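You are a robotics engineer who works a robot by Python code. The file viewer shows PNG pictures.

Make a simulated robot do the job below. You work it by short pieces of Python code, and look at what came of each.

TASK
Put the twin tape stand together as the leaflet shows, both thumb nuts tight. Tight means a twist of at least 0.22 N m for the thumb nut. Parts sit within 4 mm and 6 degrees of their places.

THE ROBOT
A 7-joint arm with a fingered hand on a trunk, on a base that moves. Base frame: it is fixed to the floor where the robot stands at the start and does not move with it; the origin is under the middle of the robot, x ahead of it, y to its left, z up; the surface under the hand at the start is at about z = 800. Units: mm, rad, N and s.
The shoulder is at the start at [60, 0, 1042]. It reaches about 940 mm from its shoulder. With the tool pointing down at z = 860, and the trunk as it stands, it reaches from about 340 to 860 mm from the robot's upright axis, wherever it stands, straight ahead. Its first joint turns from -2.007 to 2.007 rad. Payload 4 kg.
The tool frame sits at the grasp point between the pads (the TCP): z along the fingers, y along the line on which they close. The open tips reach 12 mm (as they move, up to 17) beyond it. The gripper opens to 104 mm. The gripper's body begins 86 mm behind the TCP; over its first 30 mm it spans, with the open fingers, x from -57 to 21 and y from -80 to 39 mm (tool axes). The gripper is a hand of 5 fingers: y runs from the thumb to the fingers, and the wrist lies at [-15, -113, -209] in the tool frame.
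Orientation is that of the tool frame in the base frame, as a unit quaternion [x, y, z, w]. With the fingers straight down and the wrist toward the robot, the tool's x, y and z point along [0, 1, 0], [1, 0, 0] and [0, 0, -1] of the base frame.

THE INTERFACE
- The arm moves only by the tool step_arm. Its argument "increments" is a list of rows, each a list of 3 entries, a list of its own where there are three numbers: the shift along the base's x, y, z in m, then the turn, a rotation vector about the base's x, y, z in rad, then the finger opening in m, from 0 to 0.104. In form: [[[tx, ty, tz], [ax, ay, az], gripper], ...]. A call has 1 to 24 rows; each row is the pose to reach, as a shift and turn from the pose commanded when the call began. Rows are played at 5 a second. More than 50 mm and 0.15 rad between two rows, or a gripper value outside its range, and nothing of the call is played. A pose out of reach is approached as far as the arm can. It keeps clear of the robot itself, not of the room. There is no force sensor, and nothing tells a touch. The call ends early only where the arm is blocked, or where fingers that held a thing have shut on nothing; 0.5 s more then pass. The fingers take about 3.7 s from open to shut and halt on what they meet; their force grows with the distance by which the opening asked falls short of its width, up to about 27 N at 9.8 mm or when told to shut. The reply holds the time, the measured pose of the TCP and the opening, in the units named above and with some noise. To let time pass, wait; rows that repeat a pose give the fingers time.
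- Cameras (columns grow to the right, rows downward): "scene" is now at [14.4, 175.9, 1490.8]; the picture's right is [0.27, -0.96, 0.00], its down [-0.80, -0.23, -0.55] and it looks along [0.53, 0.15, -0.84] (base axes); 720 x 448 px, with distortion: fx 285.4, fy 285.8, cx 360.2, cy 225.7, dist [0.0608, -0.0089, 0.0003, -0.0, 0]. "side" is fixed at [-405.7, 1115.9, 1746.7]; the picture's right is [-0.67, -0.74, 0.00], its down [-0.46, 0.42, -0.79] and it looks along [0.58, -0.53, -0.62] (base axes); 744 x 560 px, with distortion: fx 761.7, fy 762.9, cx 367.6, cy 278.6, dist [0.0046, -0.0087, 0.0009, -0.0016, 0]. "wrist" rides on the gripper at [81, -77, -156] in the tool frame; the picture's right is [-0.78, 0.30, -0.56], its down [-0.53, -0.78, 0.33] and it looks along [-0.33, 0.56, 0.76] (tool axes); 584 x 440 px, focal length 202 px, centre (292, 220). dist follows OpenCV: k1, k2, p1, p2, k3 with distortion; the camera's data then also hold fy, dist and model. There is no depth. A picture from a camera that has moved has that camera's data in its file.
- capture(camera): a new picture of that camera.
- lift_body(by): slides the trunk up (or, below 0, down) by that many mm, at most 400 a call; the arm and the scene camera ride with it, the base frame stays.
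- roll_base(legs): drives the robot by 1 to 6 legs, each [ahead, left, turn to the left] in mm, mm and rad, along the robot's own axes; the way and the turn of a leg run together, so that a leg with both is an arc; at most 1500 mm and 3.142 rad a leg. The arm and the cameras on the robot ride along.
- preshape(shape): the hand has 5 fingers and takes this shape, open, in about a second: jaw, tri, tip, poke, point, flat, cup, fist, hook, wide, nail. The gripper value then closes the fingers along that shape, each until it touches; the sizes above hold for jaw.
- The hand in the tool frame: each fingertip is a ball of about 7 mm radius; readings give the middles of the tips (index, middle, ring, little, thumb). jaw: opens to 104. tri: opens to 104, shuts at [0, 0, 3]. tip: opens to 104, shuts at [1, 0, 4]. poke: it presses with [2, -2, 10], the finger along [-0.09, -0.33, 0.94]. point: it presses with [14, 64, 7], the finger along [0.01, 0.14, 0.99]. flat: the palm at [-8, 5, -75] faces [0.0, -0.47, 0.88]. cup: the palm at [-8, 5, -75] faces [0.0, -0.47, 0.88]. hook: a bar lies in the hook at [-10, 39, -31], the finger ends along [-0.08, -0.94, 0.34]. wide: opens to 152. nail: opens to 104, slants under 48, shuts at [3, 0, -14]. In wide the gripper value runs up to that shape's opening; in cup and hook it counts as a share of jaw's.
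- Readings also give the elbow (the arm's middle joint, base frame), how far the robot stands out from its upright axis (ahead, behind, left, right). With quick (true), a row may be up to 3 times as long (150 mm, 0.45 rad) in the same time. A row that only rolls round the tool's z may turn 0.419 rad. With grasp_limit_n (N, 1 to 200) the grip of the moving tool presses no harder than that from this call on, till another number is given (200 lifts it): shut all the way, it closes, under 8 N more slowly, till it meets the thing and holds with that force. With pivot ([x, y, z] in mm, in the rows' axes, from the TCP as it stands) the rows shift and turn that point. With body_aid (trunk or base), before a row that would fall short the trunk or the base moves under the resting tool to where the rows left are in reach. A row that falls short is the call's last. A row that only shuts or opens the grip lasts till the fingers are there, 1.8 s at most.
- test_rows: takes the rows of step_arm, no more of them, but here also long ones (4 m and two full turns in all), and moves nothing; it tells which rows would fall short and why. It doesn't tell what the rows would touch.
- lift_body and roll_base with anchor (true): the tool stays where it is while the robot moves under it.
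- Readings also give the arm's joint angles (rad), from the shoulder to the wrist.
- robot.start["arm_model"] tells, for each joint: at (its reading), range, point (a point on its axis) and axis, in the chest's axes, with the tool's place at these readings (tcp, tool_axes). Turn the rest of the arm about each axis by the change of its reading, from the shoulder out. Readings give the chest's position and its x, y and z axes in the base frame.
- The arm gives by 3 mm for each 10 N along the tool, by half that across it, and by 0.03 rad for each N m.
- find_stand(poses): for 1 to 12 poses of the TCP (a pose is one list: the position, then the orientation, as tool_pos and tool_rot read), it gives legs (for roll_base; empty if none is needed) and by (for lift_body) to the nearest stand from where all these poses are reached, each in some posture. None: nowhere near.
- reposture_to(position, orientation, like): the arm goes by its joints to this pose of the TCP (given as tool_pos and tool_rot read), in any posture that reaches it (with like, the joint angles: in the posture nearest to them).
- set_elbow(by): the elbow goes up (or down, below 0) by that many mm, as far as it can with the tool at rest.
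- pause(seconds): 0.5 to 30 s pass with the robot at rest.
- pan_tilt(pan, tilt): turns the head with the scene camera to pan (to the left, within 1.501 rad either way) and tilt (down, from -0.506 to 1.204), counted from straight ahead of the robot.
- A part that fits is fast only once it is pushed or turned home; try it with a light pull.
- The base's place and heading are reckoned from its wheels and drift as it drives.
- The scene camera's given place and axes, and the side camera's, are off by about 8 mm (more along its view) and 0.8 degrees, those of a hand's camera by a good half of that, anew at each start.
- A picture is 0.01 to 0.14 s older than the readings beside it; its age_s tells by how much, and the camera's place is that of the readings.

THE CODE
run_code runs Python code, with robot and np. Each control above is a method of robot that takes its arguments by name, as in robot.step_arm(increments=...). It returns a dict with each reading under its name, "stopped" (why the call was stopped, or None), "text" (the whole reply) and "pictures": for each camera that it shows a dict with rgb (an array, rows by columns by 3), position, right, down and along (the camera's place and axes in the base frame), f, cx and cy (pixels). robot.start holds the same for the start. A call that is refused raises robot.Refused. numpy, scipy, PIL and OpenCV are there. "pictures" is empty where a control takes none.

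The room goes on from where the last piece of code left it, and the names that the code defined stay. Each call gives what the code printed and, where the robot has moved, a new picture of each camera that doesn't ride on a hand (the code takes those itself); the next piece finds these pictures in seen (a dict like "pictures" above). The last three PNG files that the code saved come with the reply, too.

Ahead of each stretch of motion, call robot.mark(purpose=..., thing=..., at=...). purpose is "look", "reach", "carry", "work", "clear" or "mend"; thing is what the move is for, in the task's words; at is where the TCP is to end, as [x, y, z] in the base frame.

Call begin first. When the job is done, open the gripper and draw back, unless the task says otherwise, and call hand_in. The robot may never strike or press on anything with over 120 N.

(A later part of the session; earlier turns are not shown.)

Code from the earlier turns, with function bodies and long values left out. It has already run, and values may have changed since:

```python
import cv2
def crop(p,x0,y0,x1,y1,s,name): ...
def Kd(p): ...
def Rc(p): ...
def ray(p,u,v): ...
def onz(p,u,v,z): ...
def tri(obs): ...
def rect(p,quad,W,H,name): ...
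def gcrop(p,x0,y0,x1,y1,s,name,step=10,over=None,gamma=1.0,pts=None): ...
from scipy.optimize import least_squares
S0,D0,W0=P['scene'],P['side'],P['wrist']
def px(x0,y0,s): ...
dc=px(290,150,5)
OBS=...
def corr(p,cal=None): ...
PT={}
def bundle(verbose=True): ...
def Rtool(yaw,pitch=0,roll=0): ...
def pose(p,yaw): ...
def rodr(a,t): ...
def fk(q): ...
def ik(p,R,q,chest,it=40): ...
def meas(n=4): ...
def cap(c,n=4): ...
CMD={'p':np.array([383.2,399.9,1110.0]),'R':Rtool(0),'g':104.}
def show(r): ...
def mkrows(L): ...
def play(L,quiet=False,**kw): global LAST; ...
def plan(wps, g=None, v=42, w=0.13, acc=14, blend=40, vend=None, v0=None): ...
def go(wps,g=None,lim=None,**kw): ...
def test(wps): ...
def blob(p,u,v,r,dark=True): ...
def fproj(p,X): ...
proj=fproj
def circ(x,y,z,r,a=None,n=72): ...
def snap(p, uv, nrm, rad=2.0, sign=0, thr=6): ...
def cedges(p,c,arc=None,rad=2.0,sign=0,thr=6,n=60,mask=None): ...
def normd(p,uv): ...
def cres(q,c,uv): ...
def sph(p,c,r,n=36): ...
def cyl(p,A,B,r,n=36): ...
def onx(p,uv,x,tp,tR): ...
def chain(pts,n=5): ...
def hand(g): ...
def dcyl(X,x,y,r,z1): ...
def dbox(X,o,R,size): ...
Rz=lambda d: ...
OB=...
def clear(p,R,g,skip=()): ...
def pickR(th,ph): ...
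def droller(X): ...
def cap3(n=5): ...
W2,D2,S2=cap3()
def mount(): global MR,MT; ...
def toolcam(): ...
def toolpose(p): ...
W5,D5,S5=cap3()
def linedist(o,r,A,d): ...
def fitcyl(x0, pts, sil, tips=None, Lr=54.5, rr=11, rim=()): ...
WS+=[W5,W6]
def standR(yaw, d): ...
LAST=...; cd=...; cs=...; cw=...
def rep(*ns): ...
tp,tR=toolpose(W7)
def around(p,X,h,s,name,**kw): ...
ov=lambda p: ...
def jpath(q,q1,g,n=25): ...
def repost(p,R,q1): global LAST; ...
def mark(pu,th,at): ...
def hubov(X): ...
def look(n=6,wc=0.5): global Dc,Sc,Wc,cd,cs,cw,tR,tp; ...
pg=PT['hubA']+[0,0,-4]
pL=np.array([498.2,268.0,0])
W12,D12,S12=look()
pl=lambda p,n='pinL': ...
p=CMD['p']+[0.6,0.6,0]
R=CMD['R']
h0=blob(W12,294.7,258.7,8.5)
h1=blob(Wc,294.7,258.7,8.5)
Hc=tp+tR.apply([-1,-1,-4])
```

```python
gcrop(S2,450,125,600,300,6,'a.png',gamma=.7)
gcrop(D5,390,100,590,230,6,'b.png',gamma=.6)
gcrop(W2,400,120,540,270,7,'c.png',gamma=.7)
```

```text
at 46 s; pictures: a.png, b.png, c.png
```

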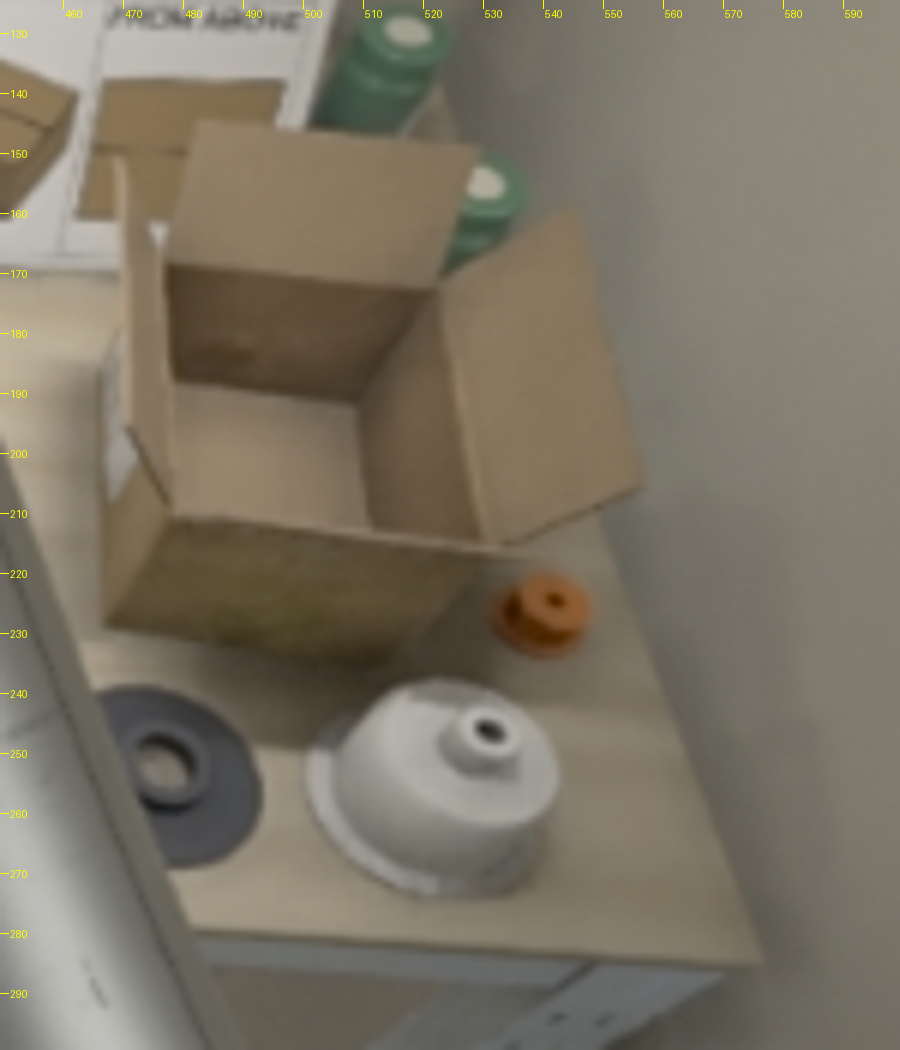

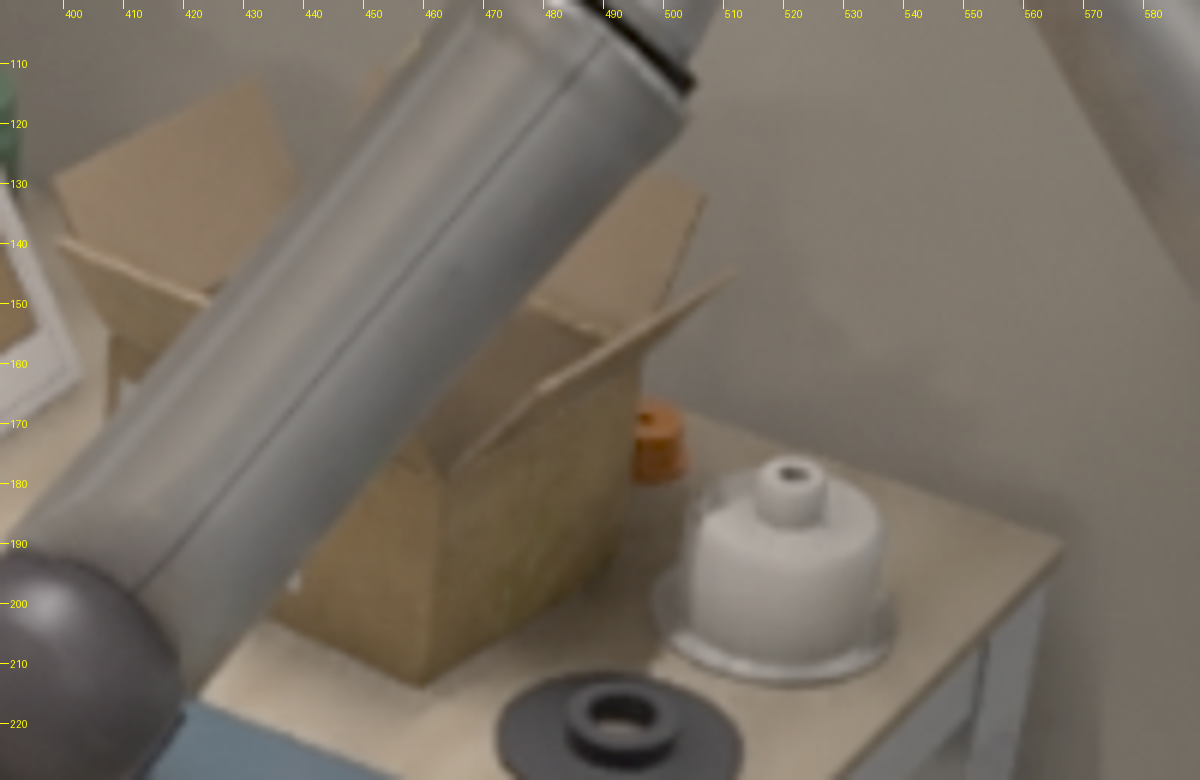

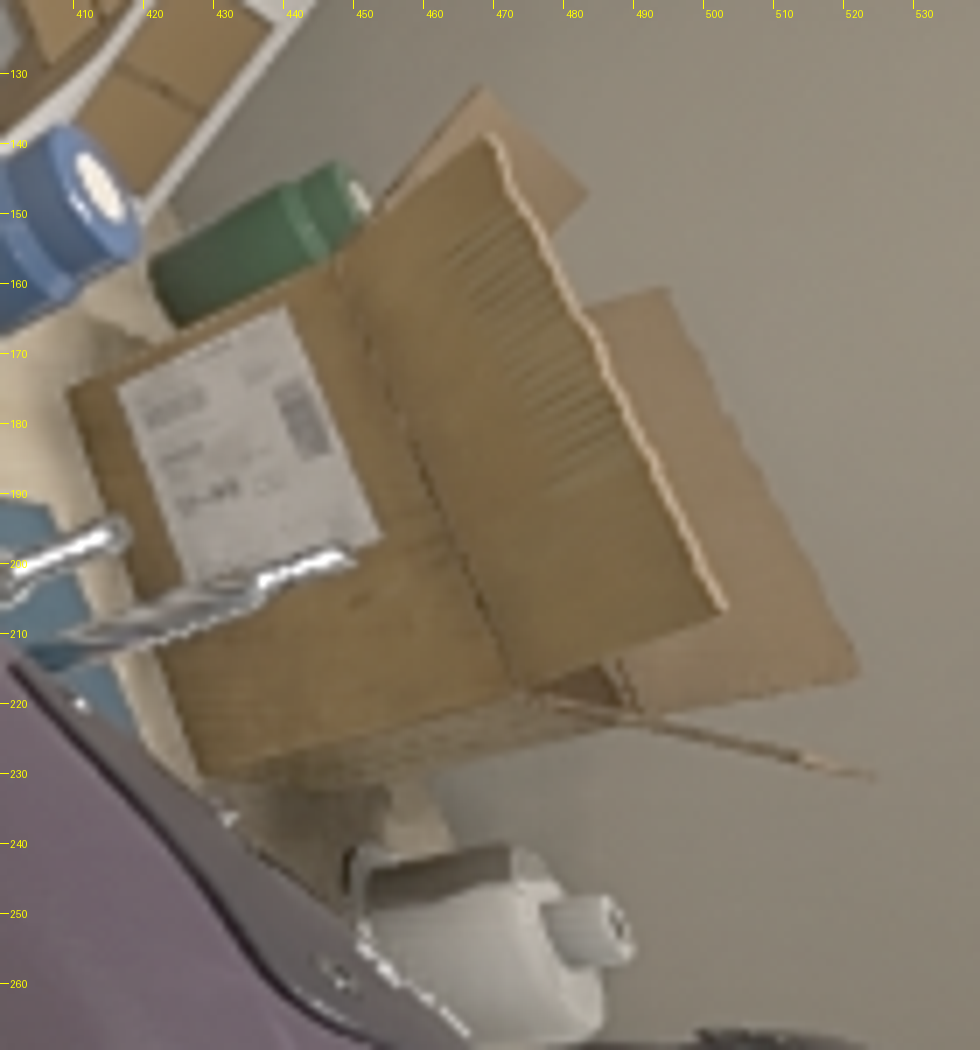

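```python
sb=px(450,125,6); dbb=px(390,100,6); wb2=px(400,120,7)
OBS['hubB'].append((W2,*wb2(617,924)))
OBS['flapRn']=[(S2,*sb(645,488)),(D5,*dbb(707,198)),(W2,*wb2(862,674))]
OBS['flapLn']=[(S2,*sb(128,427)),(D0,*dc(826,68)),(W2,*wb2(725,610))]
bundle(False); rep('hubB','nutB','nutA','discA','discB','pinL','pinR','flapRn','flapLn')
c1,c2,c3=corr(S2),corr(D5),corr(W2)
for n,o in {'flapRf':[(c1,*sb(577,207)),(c3,*wb2(667,287))],'flapNr':[(c2,*dbb(738,271)),(c3,*wb2(878,777)),(c1,*sb(560,558))],'flapNl':[(c2,*dbb(539,391)),(c1,*sb(215,517))],'boxNRt':[(c1,*sb(488,548)),(c2,*dbb(645,345))],'boxFRt':[(c1,*sb(440,290)),(c2,442,136)],'tabcorner':[(c1,*sb(765,962)),(c2,*dbb(1066,541))]}.items(): print(n,tri(o))
print([onz(c2,*dbb(*u),942).round() for u in [(738,271),(539,391)]])
print(onz(c1,*sb(605,525),800),onz(c1,*sb(440,92),800))
gcrop(S2,430,230,720,448,4,'a.png',gamma=.55)
gcrop(D0,380,230,744,520,3,'b.png',gamma=.55,step=20)
```

```text
hubB [ 460.  -135.8  864.6] [(0.1, -0.1), (-0.1, 0.0), (-0.1, 0.2)]
nutB [ 569.8 -188.1  820.2] [(0.1, 0.2), (-0.3, 0.1)]
nutA [399.7  71.4 820.1] [(-0.2, -0.1), (0.3, 0.1), (0.1, -0.1), (-0.1, -0.0)]
discA [625.  283.1 815.6] [(-0.3, -0.2), (0.7, -0.1), (0.2, 0.3)]
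discB [441.2 -25.5 815.6] [(-0.1, 0.0), (1.1, -0.2), (0.1, 0.3)]
pinL [498.2 268.2 897.7] [(0.1, 0.4), (0.5, -0.2), (-0.1, 0.3), (-0.1, -0.1)]
pinR [525.2 139.8 897.8] [(0.3, 0.4), (-0.1, -0.1)]
flapRn [ 529.9 -155.5  945.6] [(-0.1, -0.1), (0.0, -0.5), (-0.1, 0.5)]
flapLn [513.5  34.5 944.4] [(0.0, -0.6), (0.1, 0.3), (0.0, 0.0)]
flapRf (array([ 683.01383683, -140.5388735 ,  946.72479583]), [array([ 0. , -0.4]), array([-0.2,  0.5])])
flapNr (array([ 490.66231532, -125.84143504,  941.01109201]), [array([-0.2, -0.3]), array([-0.1,  0.3]), array([0. , 0.1])])
flapNl (array([475.72554997,  -0.5900781 , 943.82946767]), [array([0.2, 0.2]), array([-0. , -0.2])])
boxNRt (array([ 525.89524643, -122.75839919,  896.81789485]), [array([-0. ,  0.3]), array([-0.2, -0.3])])
boxFRt (array([ 684.00519397, -112.54110729,  888.27416633]), [array([ 0.1, -0.6]), array([0.4, 0.6])])
tabcorner (array([ 419.8389575 , -266.71185276,  801.12829486]), [array([0. , 0.2]), array([-0.2, -0.1])])
[array([ 488., -124.,  942.]), array([479.,  -4., 942.])]
[ 638.55026885 -224.87467628  800.        ] [ 939.94278923 -157.79828474  800.        ]
at 46 s; pictures: a.png, b.png
```

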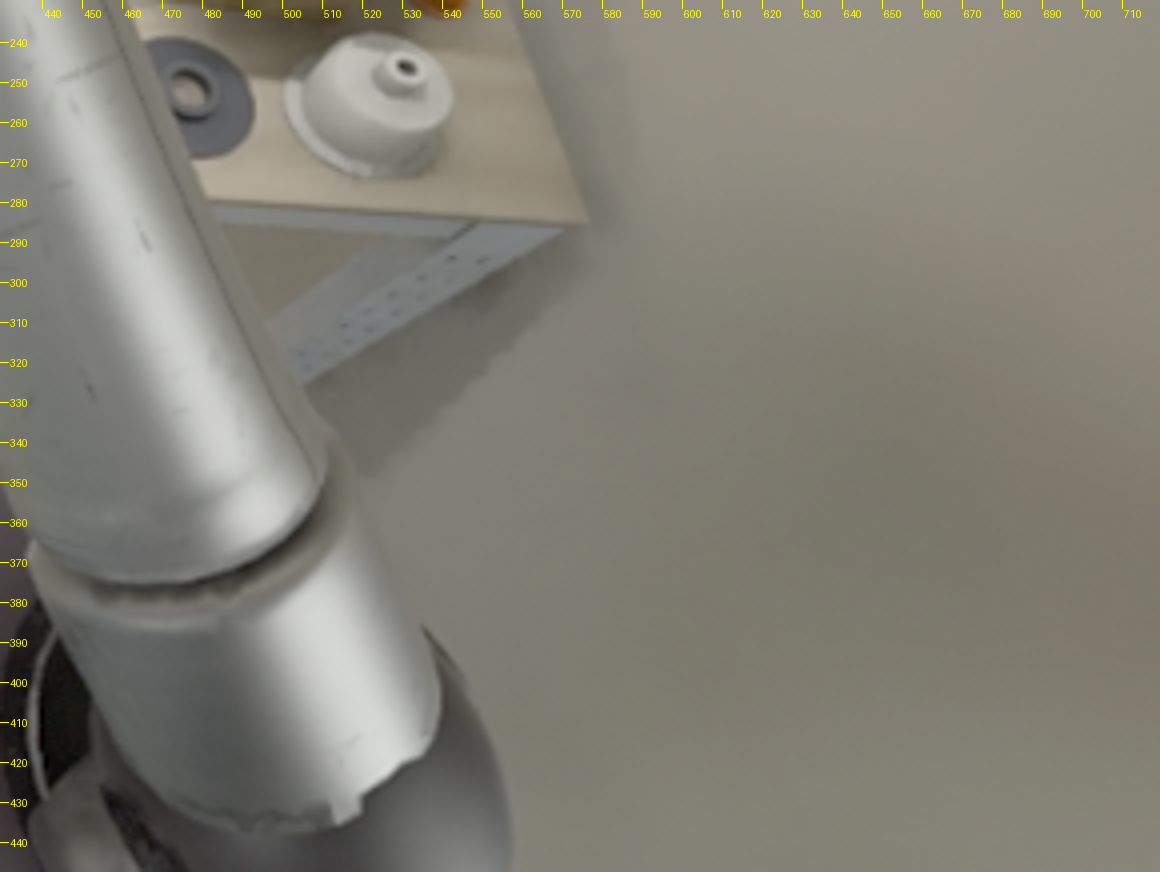

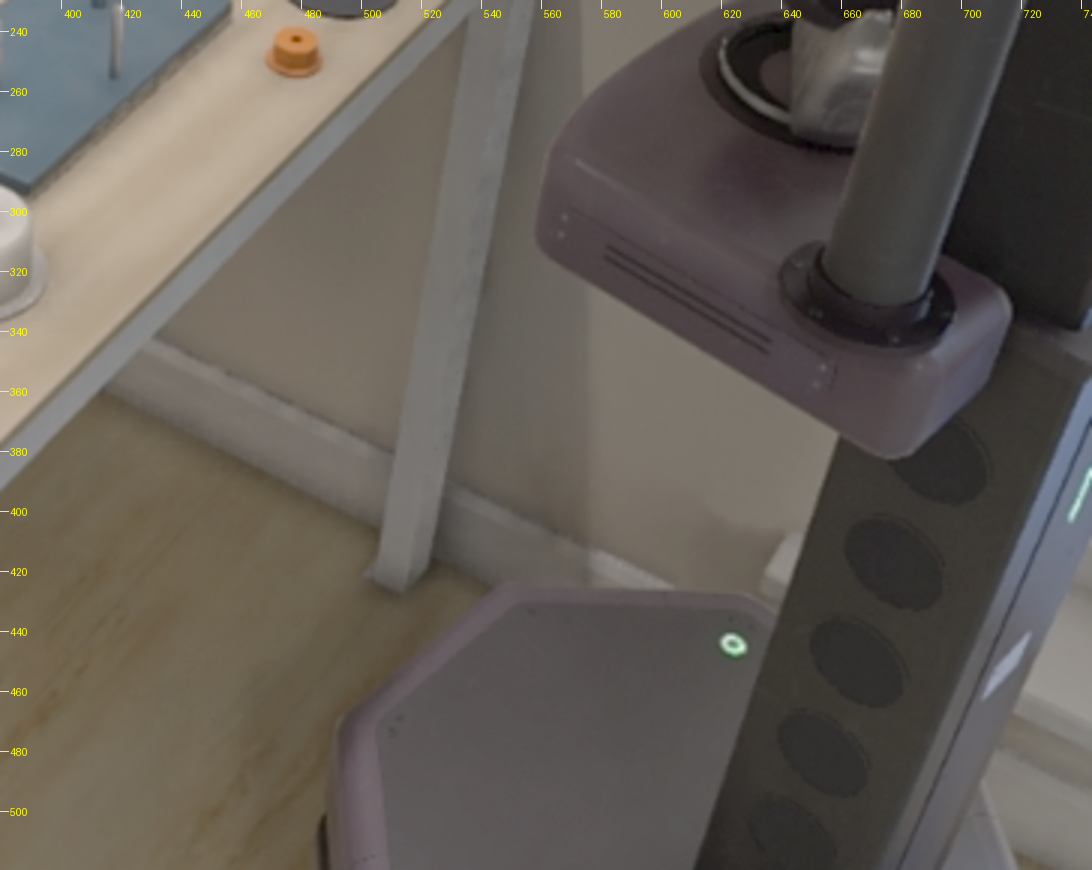

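```python
f3=px(380,230,3); print([onz(corr(D0),*f3(*u),0).round() for u in [(105,392),(480,578)]])
def dquad(X,o,e1,e2):
    o,e1,e2=[np.array(v,float) for v in (o,e1,e2)]; d=X-o
    s=np.clip(d@e1/(e1@e1),0,1); t=np.clip(d@e2/(e2@e2),0,1); return np.linalg.norm(d-np.outer(s,e1)-np.outer(t,e2),axis=1)-1.5
OB['box']=lambda X:dbox(X,np.array([526,-126,800]),Rz(5.3),[160,128,94])
OB['flapN']=lambda X:dquad(X,[526,-123,894],[-11.5,124,0],[-37,-3.4,49])
OB['flapR']=lambda X:dquad(X,[527,-124,894],[154,14.5,0],[3,-32,52])
OB['flapL']=lambda X:dquad(X,[516,2,894],[154,14.5,0],[-3,33,51])
OB['wall']=lambda X:(X-np.array([420,-267,0]))@np.array([-.205,.979,0])+10
hubd=lambda X,x,y,z:np.minimum.reduce([dcyl(X,x,y,32.5,z+45)-4,dcyl(X,x,y,12.5,z+65),dcyl(X,x,y,47,z+4)])
OB['hubA']=lambda X:hubd(X,498.6,268.6,815)
OB['jar2']=lambda X:dcyl(X,650,153,25,880); OB['jar1']=lambda X:dcyl(X,571,578,25,880)
hB=PT['hubB']
for y in (-40,-55,-70): print(y,[clear(hB+[0,0,h],Rtool(y),44) for h in (-4,20,50,80)])
def check(L,held=None,ikq=True):
    q=np.array(LAST['joint angles']);ch=np.array(LAST['chest position'])
    for p,R,g in L:
        if ikq: q,e=ik(p,R.as_matrix(),q,ch,12)
        s=''
        if held is not None:
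            X=p+R.apply(held); s={k:round(float(f(X).min())) for k,f in OB.items() if f(X).min()<25}
        print(p.round(),clear(p,R,max(g,20)),s,q.round(2) if ikq else '')
p0=CMD['p']
L=plan([(p0+[0,0,70],0),([410,120,955],-25),([415,-130,935],-60),(hB+[0,0,20],-60)],g=44,v=42,acc=12,blend=70,vend=8)
check(L)
```

```text
[array([ 813., -202.,    0.]), array([ 378., -295.,   -0.])]
-40 [{'flapN': 2.9, 'flapR': 23.0}, {'flapN': 10.1, 'flapR': 20.4}, {'flapN': 18.9, 'flapR': 18.3}, {'flapN': 12.8, 'flapR': 23.0}]
-55 [{'flapN': 8.0}, {'flapN': 17.7}, {}, {'flapN': 20.1}]
-70 [{'flapN': 9.2}, {'flapN': 18.2}, {'flapN': 24.3}, {}]
[500. 270. 886.] {'hubA': 9.1, 'pinL': 14.4}  [-0.34  0.54  0.4   1.86 -1.28  0.59  1.69]
[500. 270. 909.] {'hubA': 23.0, 'pinL': 15.9}  [-0.32  0.5   0.43  1.85 -1.2   0.62  1.59]
[494. 261. 940.] {}  [-0.27  0.42  0.47  1.85 -1.09  0.66  1.5 ]
[479. 234. 947.] {}  [-0.26  0.35  0.46  1.93 -1.06  0.68  1.55]
[462. 207. 949.] {}  [-0.24  0.28  0.45  2.   -1.04  0.69  1.6 ]
[446. 180. 951.] {}  [-0.22  0.21  0.44  2.07 -1.01  0.7   1.64]
[431. 153. 952.] {}  [-0.2   0.15  0.43  2.14 -0.98  0.71  1.67]
[419. 124. 953.] {}  [-0.17  0.09  0.41  2.2  -0.96  0.71  1.69]
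[413.  93. 952.] {}  [-0.13  0.05  0.37  2.24 -0.94  0.71  1.7 ]
[411.  62. 950.] {}  [-0.09  0.03  0.33  2.27 -0.94  0.7   1.7 ]
[412.  30. 948.] {'flapN': 23.0}  [-0.05  0.03  0.29  2.28 -0.94  0.68  1.7 ]
[412.  -2. 945.] {'flapN': 21.0}  [ 0.    0.03  0.24  2.29 -0.96  0.67  1.7 ]
[413. -34. 943.] {'flapN': 24.8}  [ 0.05  0.04  0.2   2.29 -0.97  0.65  1.7 ]
[414. -65. 940.] {}  [ 0.1   0.05  0.15  2.28 -0.98  0.64  1.71]
[414. -97. 938.] {}  [ 0.14  0.08  0.1   2.26 -0.99  0.62  1.71]
[ 423. -126.  927.] {}  [ 0.18  0.15  0.06  2.23 -1.04  0.6   1.75]
[ 442. -134.  905.] {}  [ 0.17  0.26  0.04  2.18 -1.12  0.57  1.85]
[ 455. -135.  890.] {'flapN': 21.7}  [ 0.15  0.32  0.02  2.15 -1.17  0.55  1.9 ]
[ 460. -136.  885.] {'flapN': 20.1}  [ 0.14  0.35  0.01  2.13 -1.18  0.55  1.92]
at 46 s; pictures: none, as the robot has not moved
```

```python
mark('clear','hub',p0+[0,0,70]); play([(p0,CMD['R'],44)],quiet=True)
mark('reach','second hub',hB-[0,0,4])
go([(p0+[0,0,75],0),([402,120,955],-25),([405,-130,935],-62),(hB+[0,0,20],-62)],g=44,v=42,acc=12,blend=70,vend=8)
W13,D13,S13=look()
fw=around(cw,hB-[0,0,25],60,8,'a.png',over=hubov(hB)+[PT['nutB']],gamma=.8)
fd=around(cd,hB+[0,0,15],45,11,'b.png',over=hubov(hB),gamma=.7)
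gcrop(cw,0,0,584,440,2,'c.png',step=50,over=[np.array(list(PT.values()))],gamma=.8)
```

```text
stopped None | t 53.0 pos [460.5, -136.4, 884.0] cmd [ 460.  -135.8  884.6] yaw -62.1 z [-0.004 -0.001 -1.   ] w 44.6 
  q [0.169, 0.353, 0.045, 2.128, -1.171, 0.579, 1.943] tips [[8.4, 29.6, 3.9], [-9.1, 29.0, 3.7], [-24.9, -6.5, -55.3], [-36.3, -8.6, -61.9], [-0.2, -30.2, 2.8]] chest [1.3, -0.4, 1041.6]
tool [ 459.8 -136.4  884.4] cam-cmd [-1.3 -1.5 -0.4] [-0.09  0.37 -0.03]
at 53 s; pictures: scene, side, a.png, b.png, c.png
```

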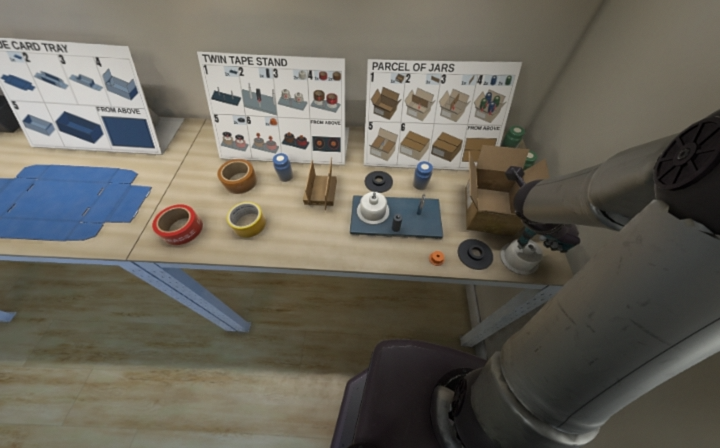

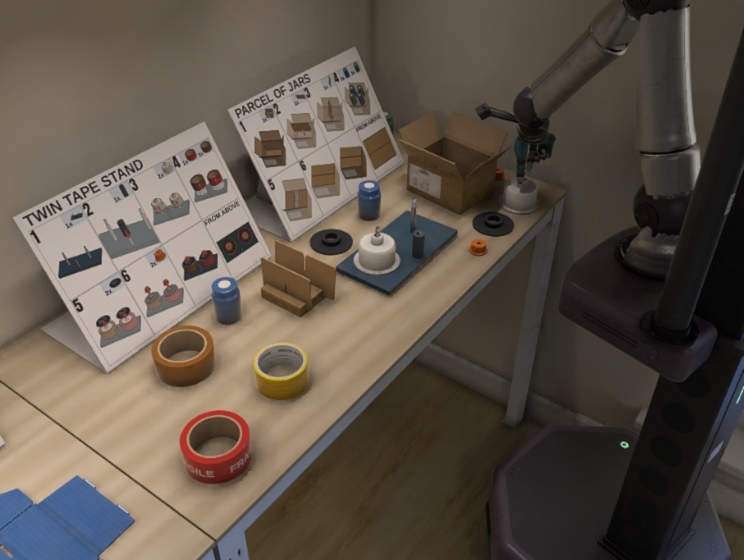

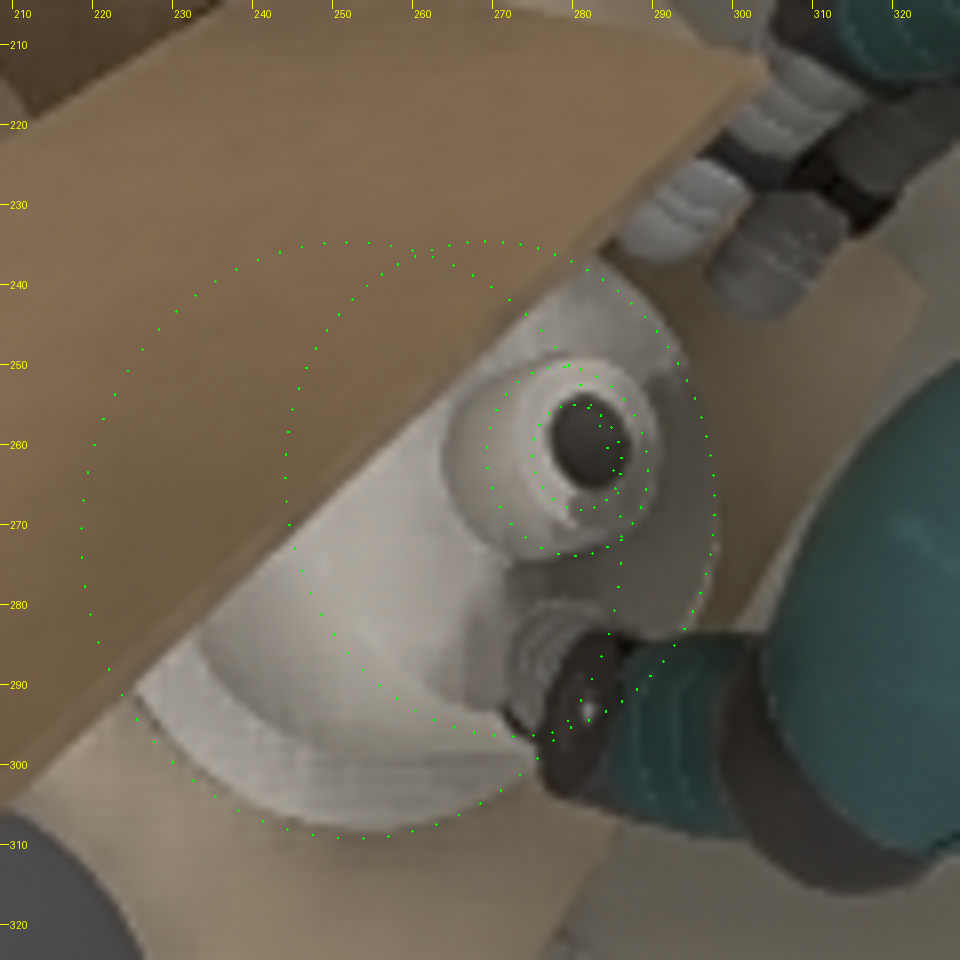

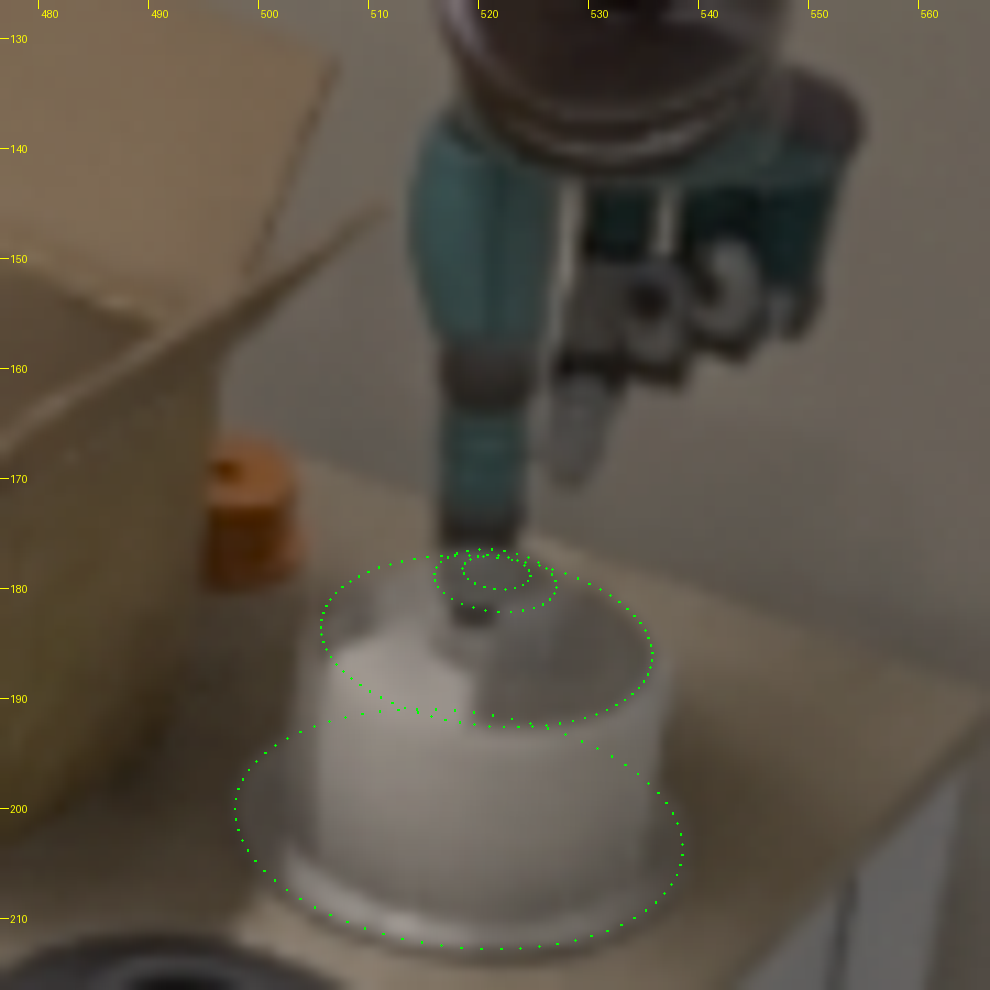

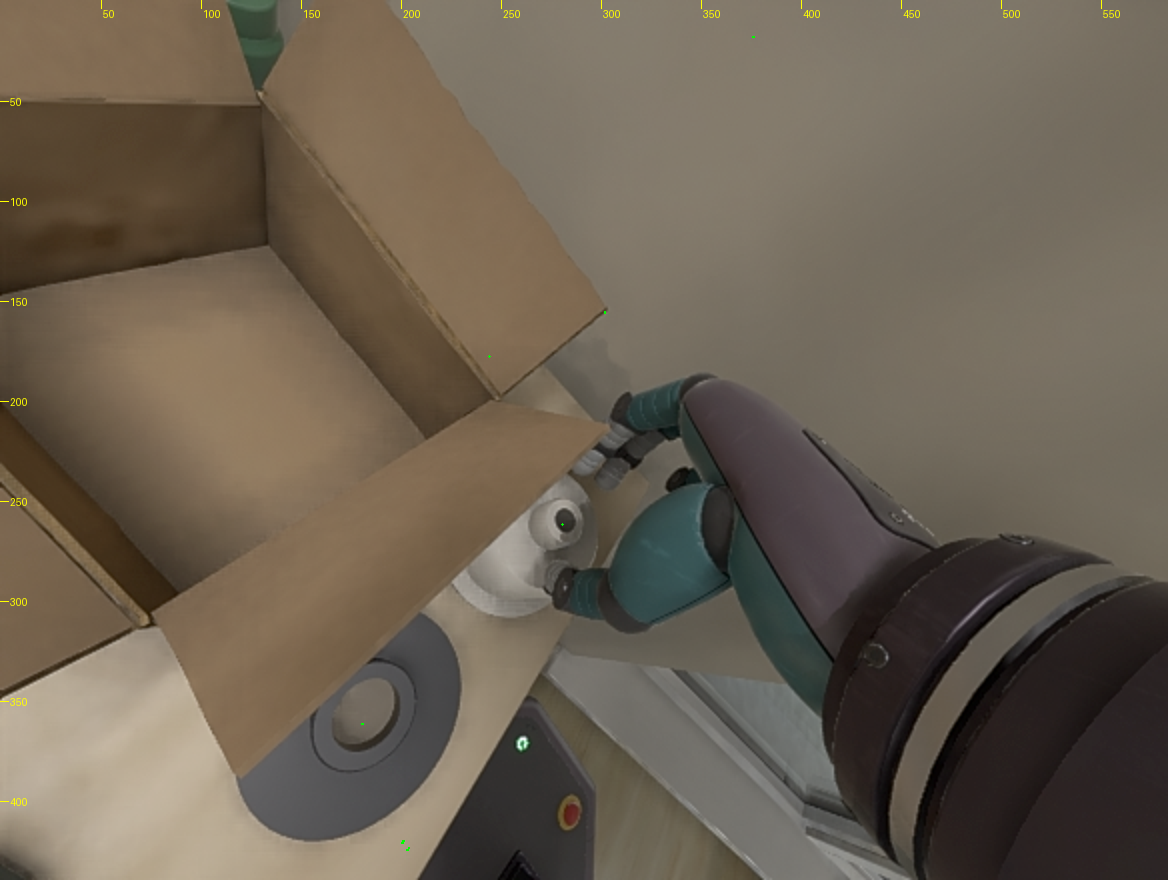

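```python
uv=blob(W13,*fw(591,441),8); hB2=onz(cw,*uv,864.5); print(hB2)
print(tri([(corr(D5),*dbb(738,271)),(corr(W2),*wb2(878,777)),(cw,304,213)]))
pg=hB2+[0,0,-4.2]; print(clear(pg,CMD['R'],44))
go([(pg,None)],v=10,acc=4,v0=7)
play([(pg,CMD['R'],0)],grasp_limit_n=14)
assert 13<LAST['width']<28
pR=np.array([525.4,140.0,0])
hubpts=np.vstack([circ(0,0,60,47,n=24),circ(0,0,12,36,n=24),circ(0,0,60,20,n=12),[[0,0,60]]])
L=plan([(pg+[0,0,32],None),([405,-120,925],-58),([400,50,984],-35),(pR+[0,0,984],-15),(pR+[1,0.5,968],-15)],v=38,acc=9,v0=6,vend=5,blend=55)
check(L,hubpts)
```

```text
[ 459.25102385 -138.78224404  864.5       ]
(array([ 491.7254142 , -128.03574882,  940.41586906]), [array([ 0. , -0.5]), array([-0.5,  0. ]), array([0.1, 0.9])])
{'flapN': 10.3}
stopped None | t 54.1 pos [458.9, -139.4, 860.5] cmd [ 459.3 -138.8  860.3] yaw -62.1 z [-0.004 -0.001 -1.   ] w 44.6 
  q [0.143, 0.417, 0.007, 2.138, -1.278, 0.538, 2.066] tips [[8.4, 29.6, 3.9], [-9.1, 29.0, 3.7], [-24.9, -6.5, -55.3], [-36.3, -8.6, -61.9], [-0.2, -30.2, 2.8]] chest [1.5, -0.4, 1041.6]
stopped None | t 56.2 pos [458.8, -139.6, 860.4] cmd [ 459.3 -138.8  860.3] yaw -62.1 z [-0.003 -0.003 -1.   ] w 18.2 
  q [0.143, 0.419, 0.007, 2.138, -1.279, 0.538, 2.068] tips [[7.4, 17.3, 4.6], [-9.4, 14.0, 3.8], [-25.0, -7.5, -60.7], [-35.7, -8.4, -65.4], [0.3, -17.2, 3.1]] chest [1.4, -0.4, 1041.6]
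[ 459. -139.  866.] {'flapN': 13.1} {'table': 6, 'box': 21} [ 0.14  0.4   0.01  2.14 -1.25  0.55  2.04]
[ 459. -139.  880.] {'flapN': 21.7} {'table': 20, 'box': 21} [ 0.15  0.36  0.02  2.13 -1.19  0.57  1.97]
[ 449. -135.  898.] {'flapN': 24.2} {} [ 0.16  0.29  0.04  2.16 -1.13  0.58  1.89]
[ 425. -126.  913.] {} {} [ 0.16  0.19  0.05  2.24 -1.1   0.58  1.83]
[ 407. -106.  929.] {} {} [ 0.14  0.08  0.08  2.29 -1.04  0.6   1.75]
[404. -79. 939.] {} {} [ 0.11  0.03  0.12  2.31 -0.98  0.63  1.7 ]
[403. -51. 949.] {} {} [ 0.06 -0.01  0.17  2.31 -0.93  0.66  1.66]
[402. -22. 959.] {} {} [ 0.02 -0.04  0.21  2.3  -0.89  0.69  1.62]
[401.   6. 969.] {} {} [-0.02 -0.06  0.25  2.29 -0.84  0.72  1.59]
[405.  33. 977.] {} {} [-0.06 -0.07  0.29  2.26 -0.81  0.74  1.56]
[418.  58. 982.] {} {} [-0.09 -0.03  0.31  2.21 -0.81  0.74  1.53]
[439.  78. 984.] {} {} [-0.1   0.03  0.32  2.15 -0.83  0.73  1.5 ]
[463.  95. 984.] {} {} [-0.11  0.1   0.33  2.08 -0.85  0.71  1.46]
[487. 113. 984.] {} {} [-0.11  0.17  0.34  2.   -0.86  0.69  1.4 ]
[508. 127. 984.] {} {} [-0.11  0.22  0.35  1.94 -0.87  0.68  1.35]
[522. 138. 984.] {} {} [-0.11  0.27  0.36  1.89 -0.87  0.67  1.32]
[526. 140. 973.] {} {'pinR': 15} [-0.12  0.29  0.35  1.89 -0.9   0.65  1.35]
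[526. 140. 968.] {} {'pinR': 10} [-0.13  0.3   0.34  1.89 -0.92  0.64  1.36]
at 56 s; pictures: scene, side
```

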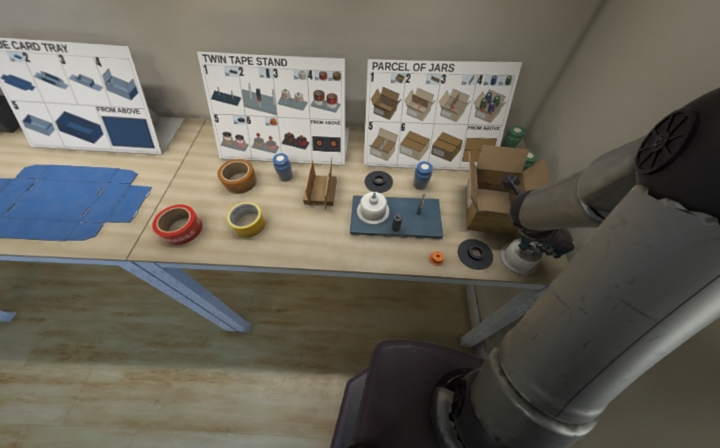

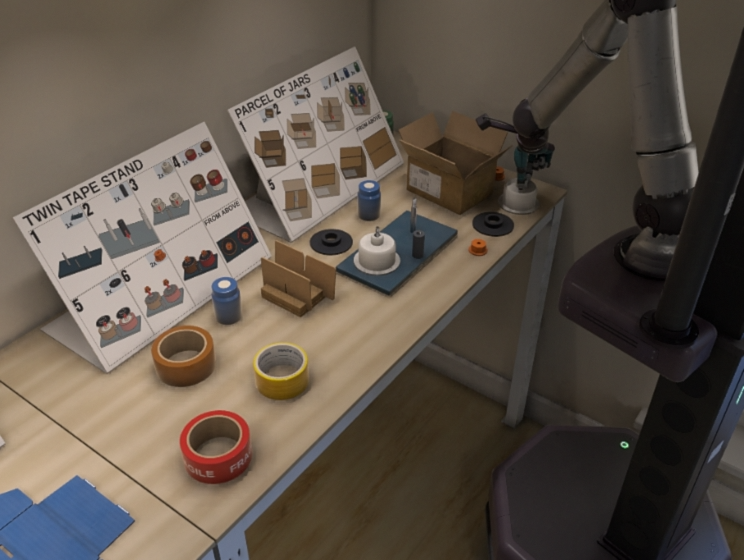

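```python
mark('carry','second hub',pR+[0,0,875])
play(L)
W14,D14,S14=look()
uv=blob(W14,294,258,8.5); Hc=onz(cw,*uv,tp[2]+4.2); print(uv,Hc)
fw=around(cw,Hc-[0,0,45],65,8,'a.png',over=hubov(Hc)+pl(cw,'pinR'))
fd=around(cd,Hc-[0,0,65],45,11,'b.png',over=hubov(Hc)+pl(cd,'pinR'),gamma=.8)
fs=around(cs,Hc-[0,0,65],35,14,'c.png',over=hubov(Hc)+pl(cs,'pinR'),gamma=.8)
```

```text
stopped None | t 60.3 pos [527.7, 139.9, 966.7] cmd [526.4 140.5 968. ] yaw -15.1 z [ 0.001 -0.004 -1.   ] w 16.7 
  q [-0.133, 0.298, 0.332, 1.895, -0.916, 0.635, 1.36] tips [[9.1, 16.2, 3.9], [-7.7, 13.9, 5.0], [-24.9, -5.2, -64.8], [-37.7, -5.6, -69.6], [0.3, -17.2, 3.1]] chest [1.3, 0.7, 1042.2]
tool [526.7 139.9 967.7] cam-cmd [-0.2 -1.9 -0.1] [-0.29  0.06 -0.17]
(np.float64(292.5636927674035), np.float64(256.04076455547664)) [527.38173079 141.95376156 971.85972644]
at 60 s; pictures: scene, side, a.png, b.png, c.png
```

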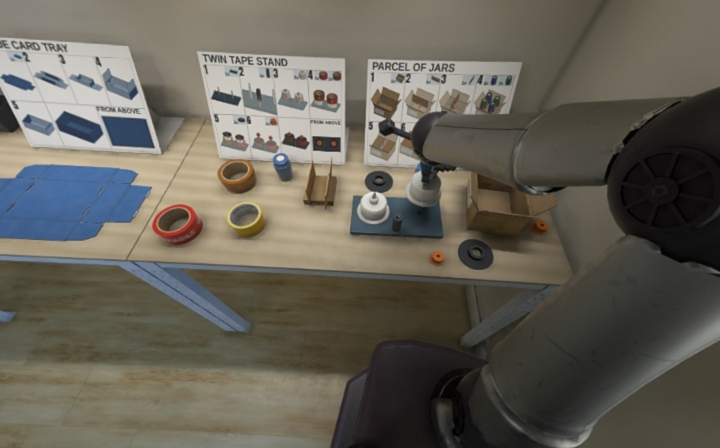

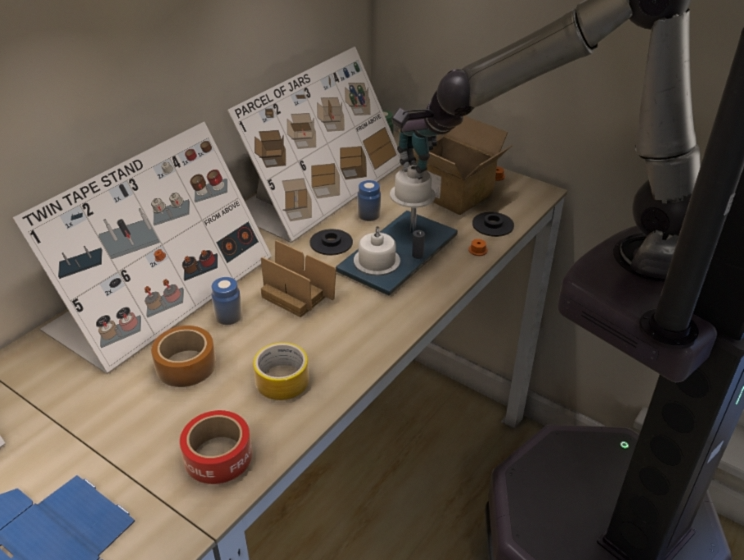

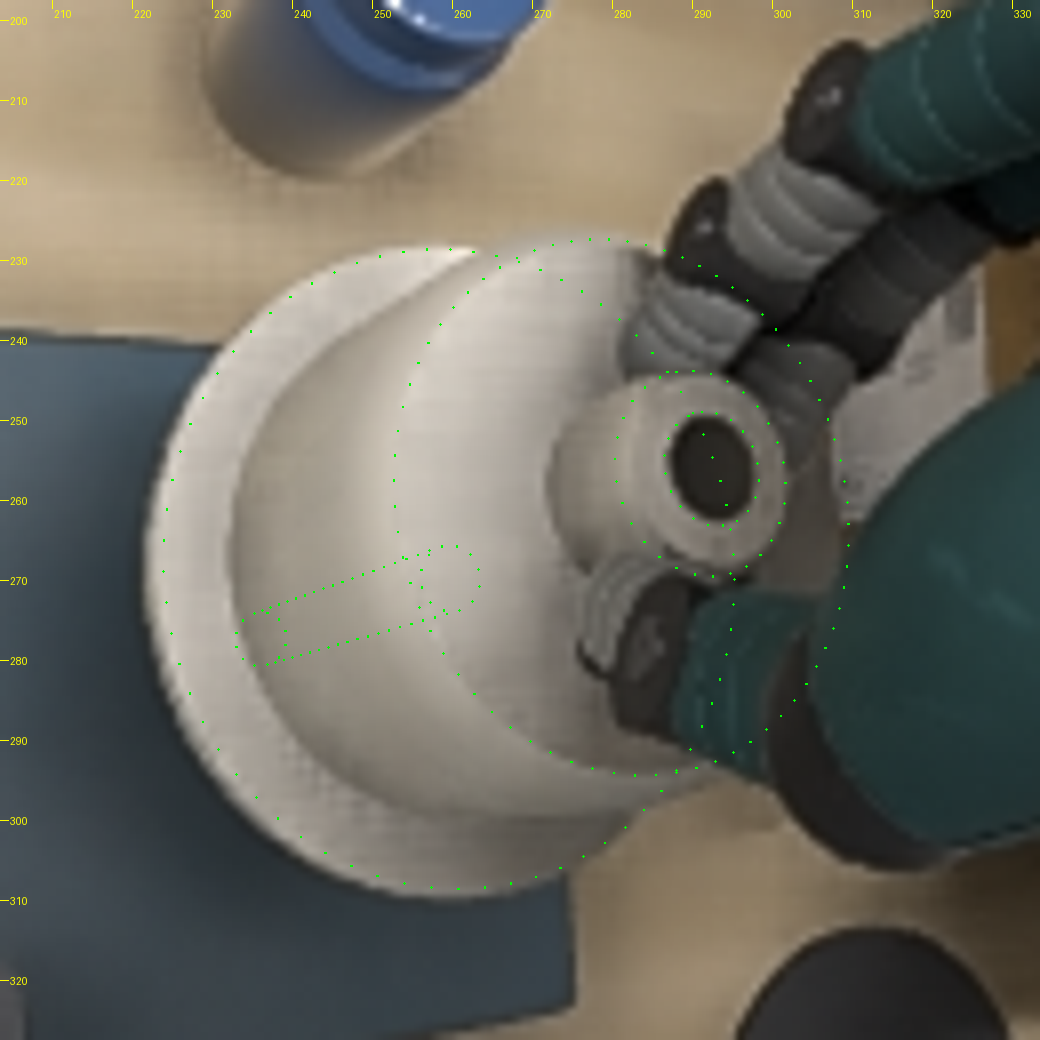

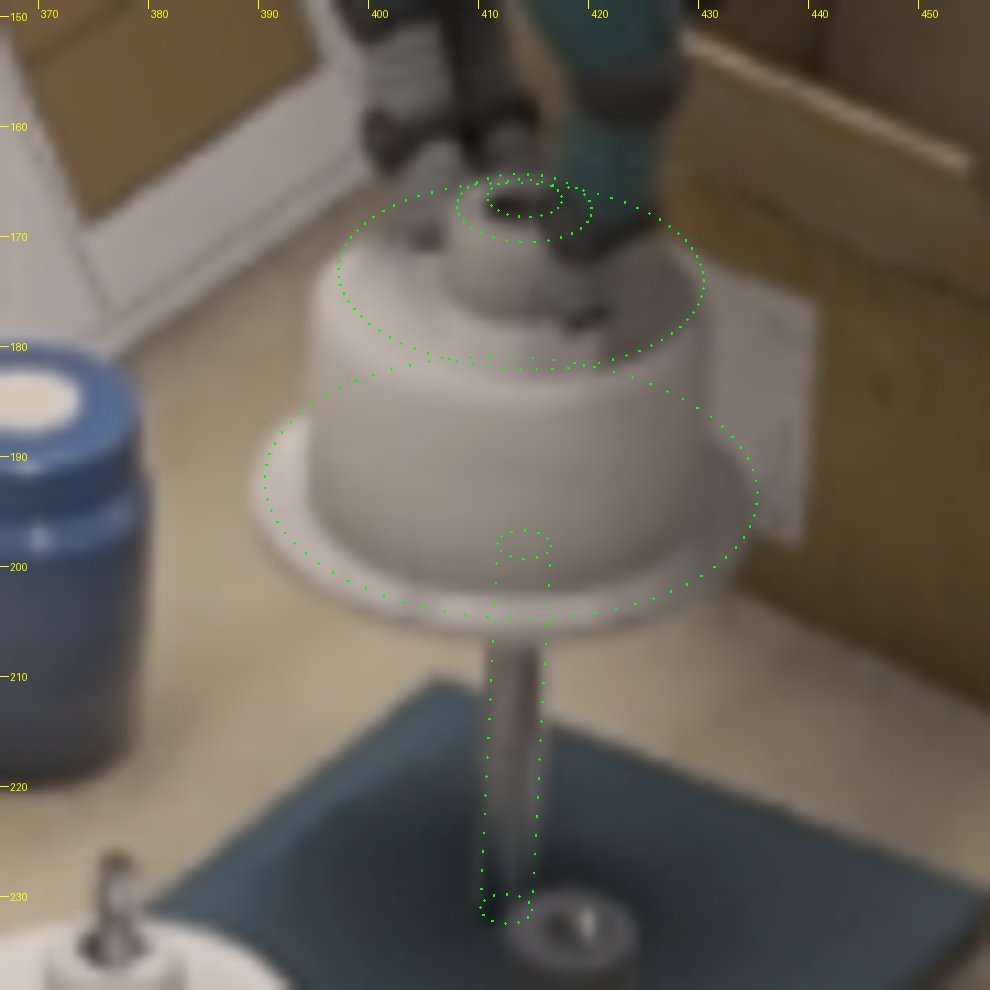

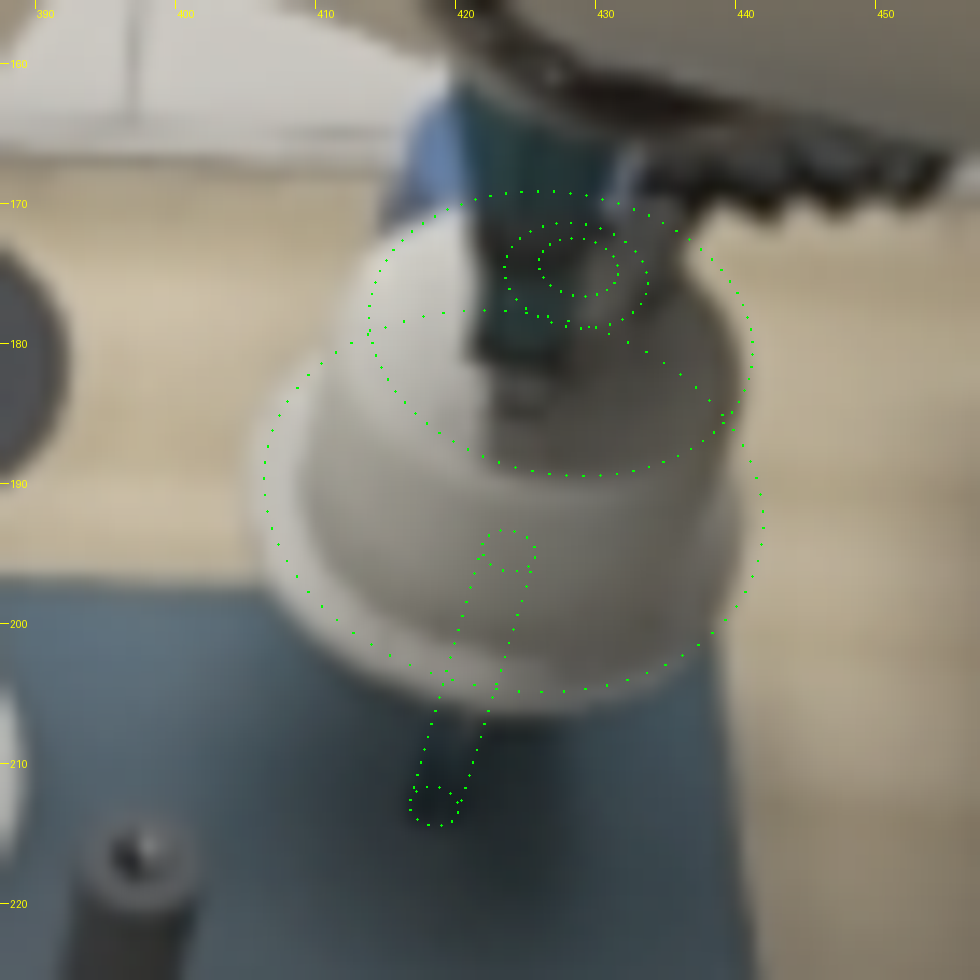

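```python
def shift(pa,pb,box):
    x0,y0,x1,y1=box; A=pa['img'].mean(2)[y0:y1,x0:x1].astype(np.float32);B=pb['img'].mean(2)[y0:y1,x0:x1].astype(np.float32)
    M=np.eye(2,3,dtype=np.float32); cc,M=cv2.findTransformECC(A,B,M,cv2.MOTION_TRANSLATION,(3,100,1e-6),None,1); return M[:,2].round(2),round(cc,3)
for S in (S12,S14): print([shift(S0,S,b) for b in [(425,245,450,270),(455,236,497,273),(300,165,340,210),(220,195,270,240)]])
def fitc(p,c,arc=None,rad=2.5,free='xyr',mask=None,sign=0,thr=6,it=2):
    c=np.array(c,float); idx=['xyzr'.index(k) for k in free]
    for i in range(it):
        e=cedges(p,c,arc,rad if i==0 else 1.2,sign,thr,n=120,mask=mask); q=corr(p)
        def f(x):
            cc=c.copy();cc[idx]=x; return cres(q,cc,e)
        s=least_squares(f,c[idx],loss='cauchy',f_scale=.25); c[idx]=s.x
    return c,len(e),round(float(np.median(abs(s.fun))),2)
for Wv,H in ((W12,[497.9,267.6,971.9]),(W14,Hc)):
    print('wrist flange',fitc(Wv,[H[0],H[1],H[2]-63,47],arc=(0,95)))
for Wv in (W12,W14):
    q=corr(Wv); print([ (n,proj(q,PT[n]).round(1)) for n in ('pinC','cNR','cFL','discB','discA')])
print(fw(576,1006))
for S,H in ((S12,[497.9,267.6,971.9]),(S14,Hc)): print('scene',fitc(S,[H[0],H[1],H[2]-63,47],arc=(0,100)))
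for S,H in ((D12,[497.9,267.6,971.9]),(D14,Hc)): print('side',fitc(S,[H[0],H[1],H[2]-63,47],arc=(0,100)))
gcrop(cw,90,190,240,360,6,'a.png',over=[np.array(list(PT.values()))]+hubov([498.2,268.2,879.5]))
```

```text
[(array([-0.07, -0.  ], dtype=float32), 0.987), (array([-0.03, -0.06], dtype=float32), 0.999), (array([0.19, 0.07], dtype=float32), 0.926), (array([-0.25, -0.04], dtype=float32), 0.987)]
[(array([-0.41,  0.06], dtype=float32), 0.858), (array([-0.3 , -0.03], dtype=float32), 0.975), (array([0.15, 0.18], dtype=float32), 0.927), (array([-0.23,  0.13], dtype=float32), 0.986)]
wrist flange (array([498.20416222, 267.34062823, 908.9       ,  47.0802258 ]), 63, 0.18)
wrist flange (array([526.99540711, 142.40714922, 908.85972644,  46.94110965]), 63, 0.18)
[('pinC', array([[287.4, 325. ]])), ('cNR', array([[326.7, 342.5]])), ('cFL', array([[206.8, 230.7]])), ('discB', array([[358.7, 372.6]])), ('discA', array([[259.8, 209.5]]))]
[('pinC', array([[194.6, 328.7]])), ('cNR', array([[273.8, 323.4]])), ('cFL', array([[ 62.6, 232.3]])), ('discB', array([[317.2, 342.6]])), ('discA', array([[153.6, 188.3]]))]
(275.5, 323.25)
scene (array([497.38278114, 267.98021228, 908.9       ,  46.7441907 ]), 59, 0.09)
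scene (array([522.33516155, 143.60630696, 908.85972644,  44.97039772]), 61, 0.19)
side (array([492.74353178, 271.43989394, 908.9       ,  44.56498189]), 58, 0.14)
side (array([528.70136406, 142.10234721, 908.85972644,  47.11254891]), 56, 0.08)
at 60 s; pictures: a.png
```

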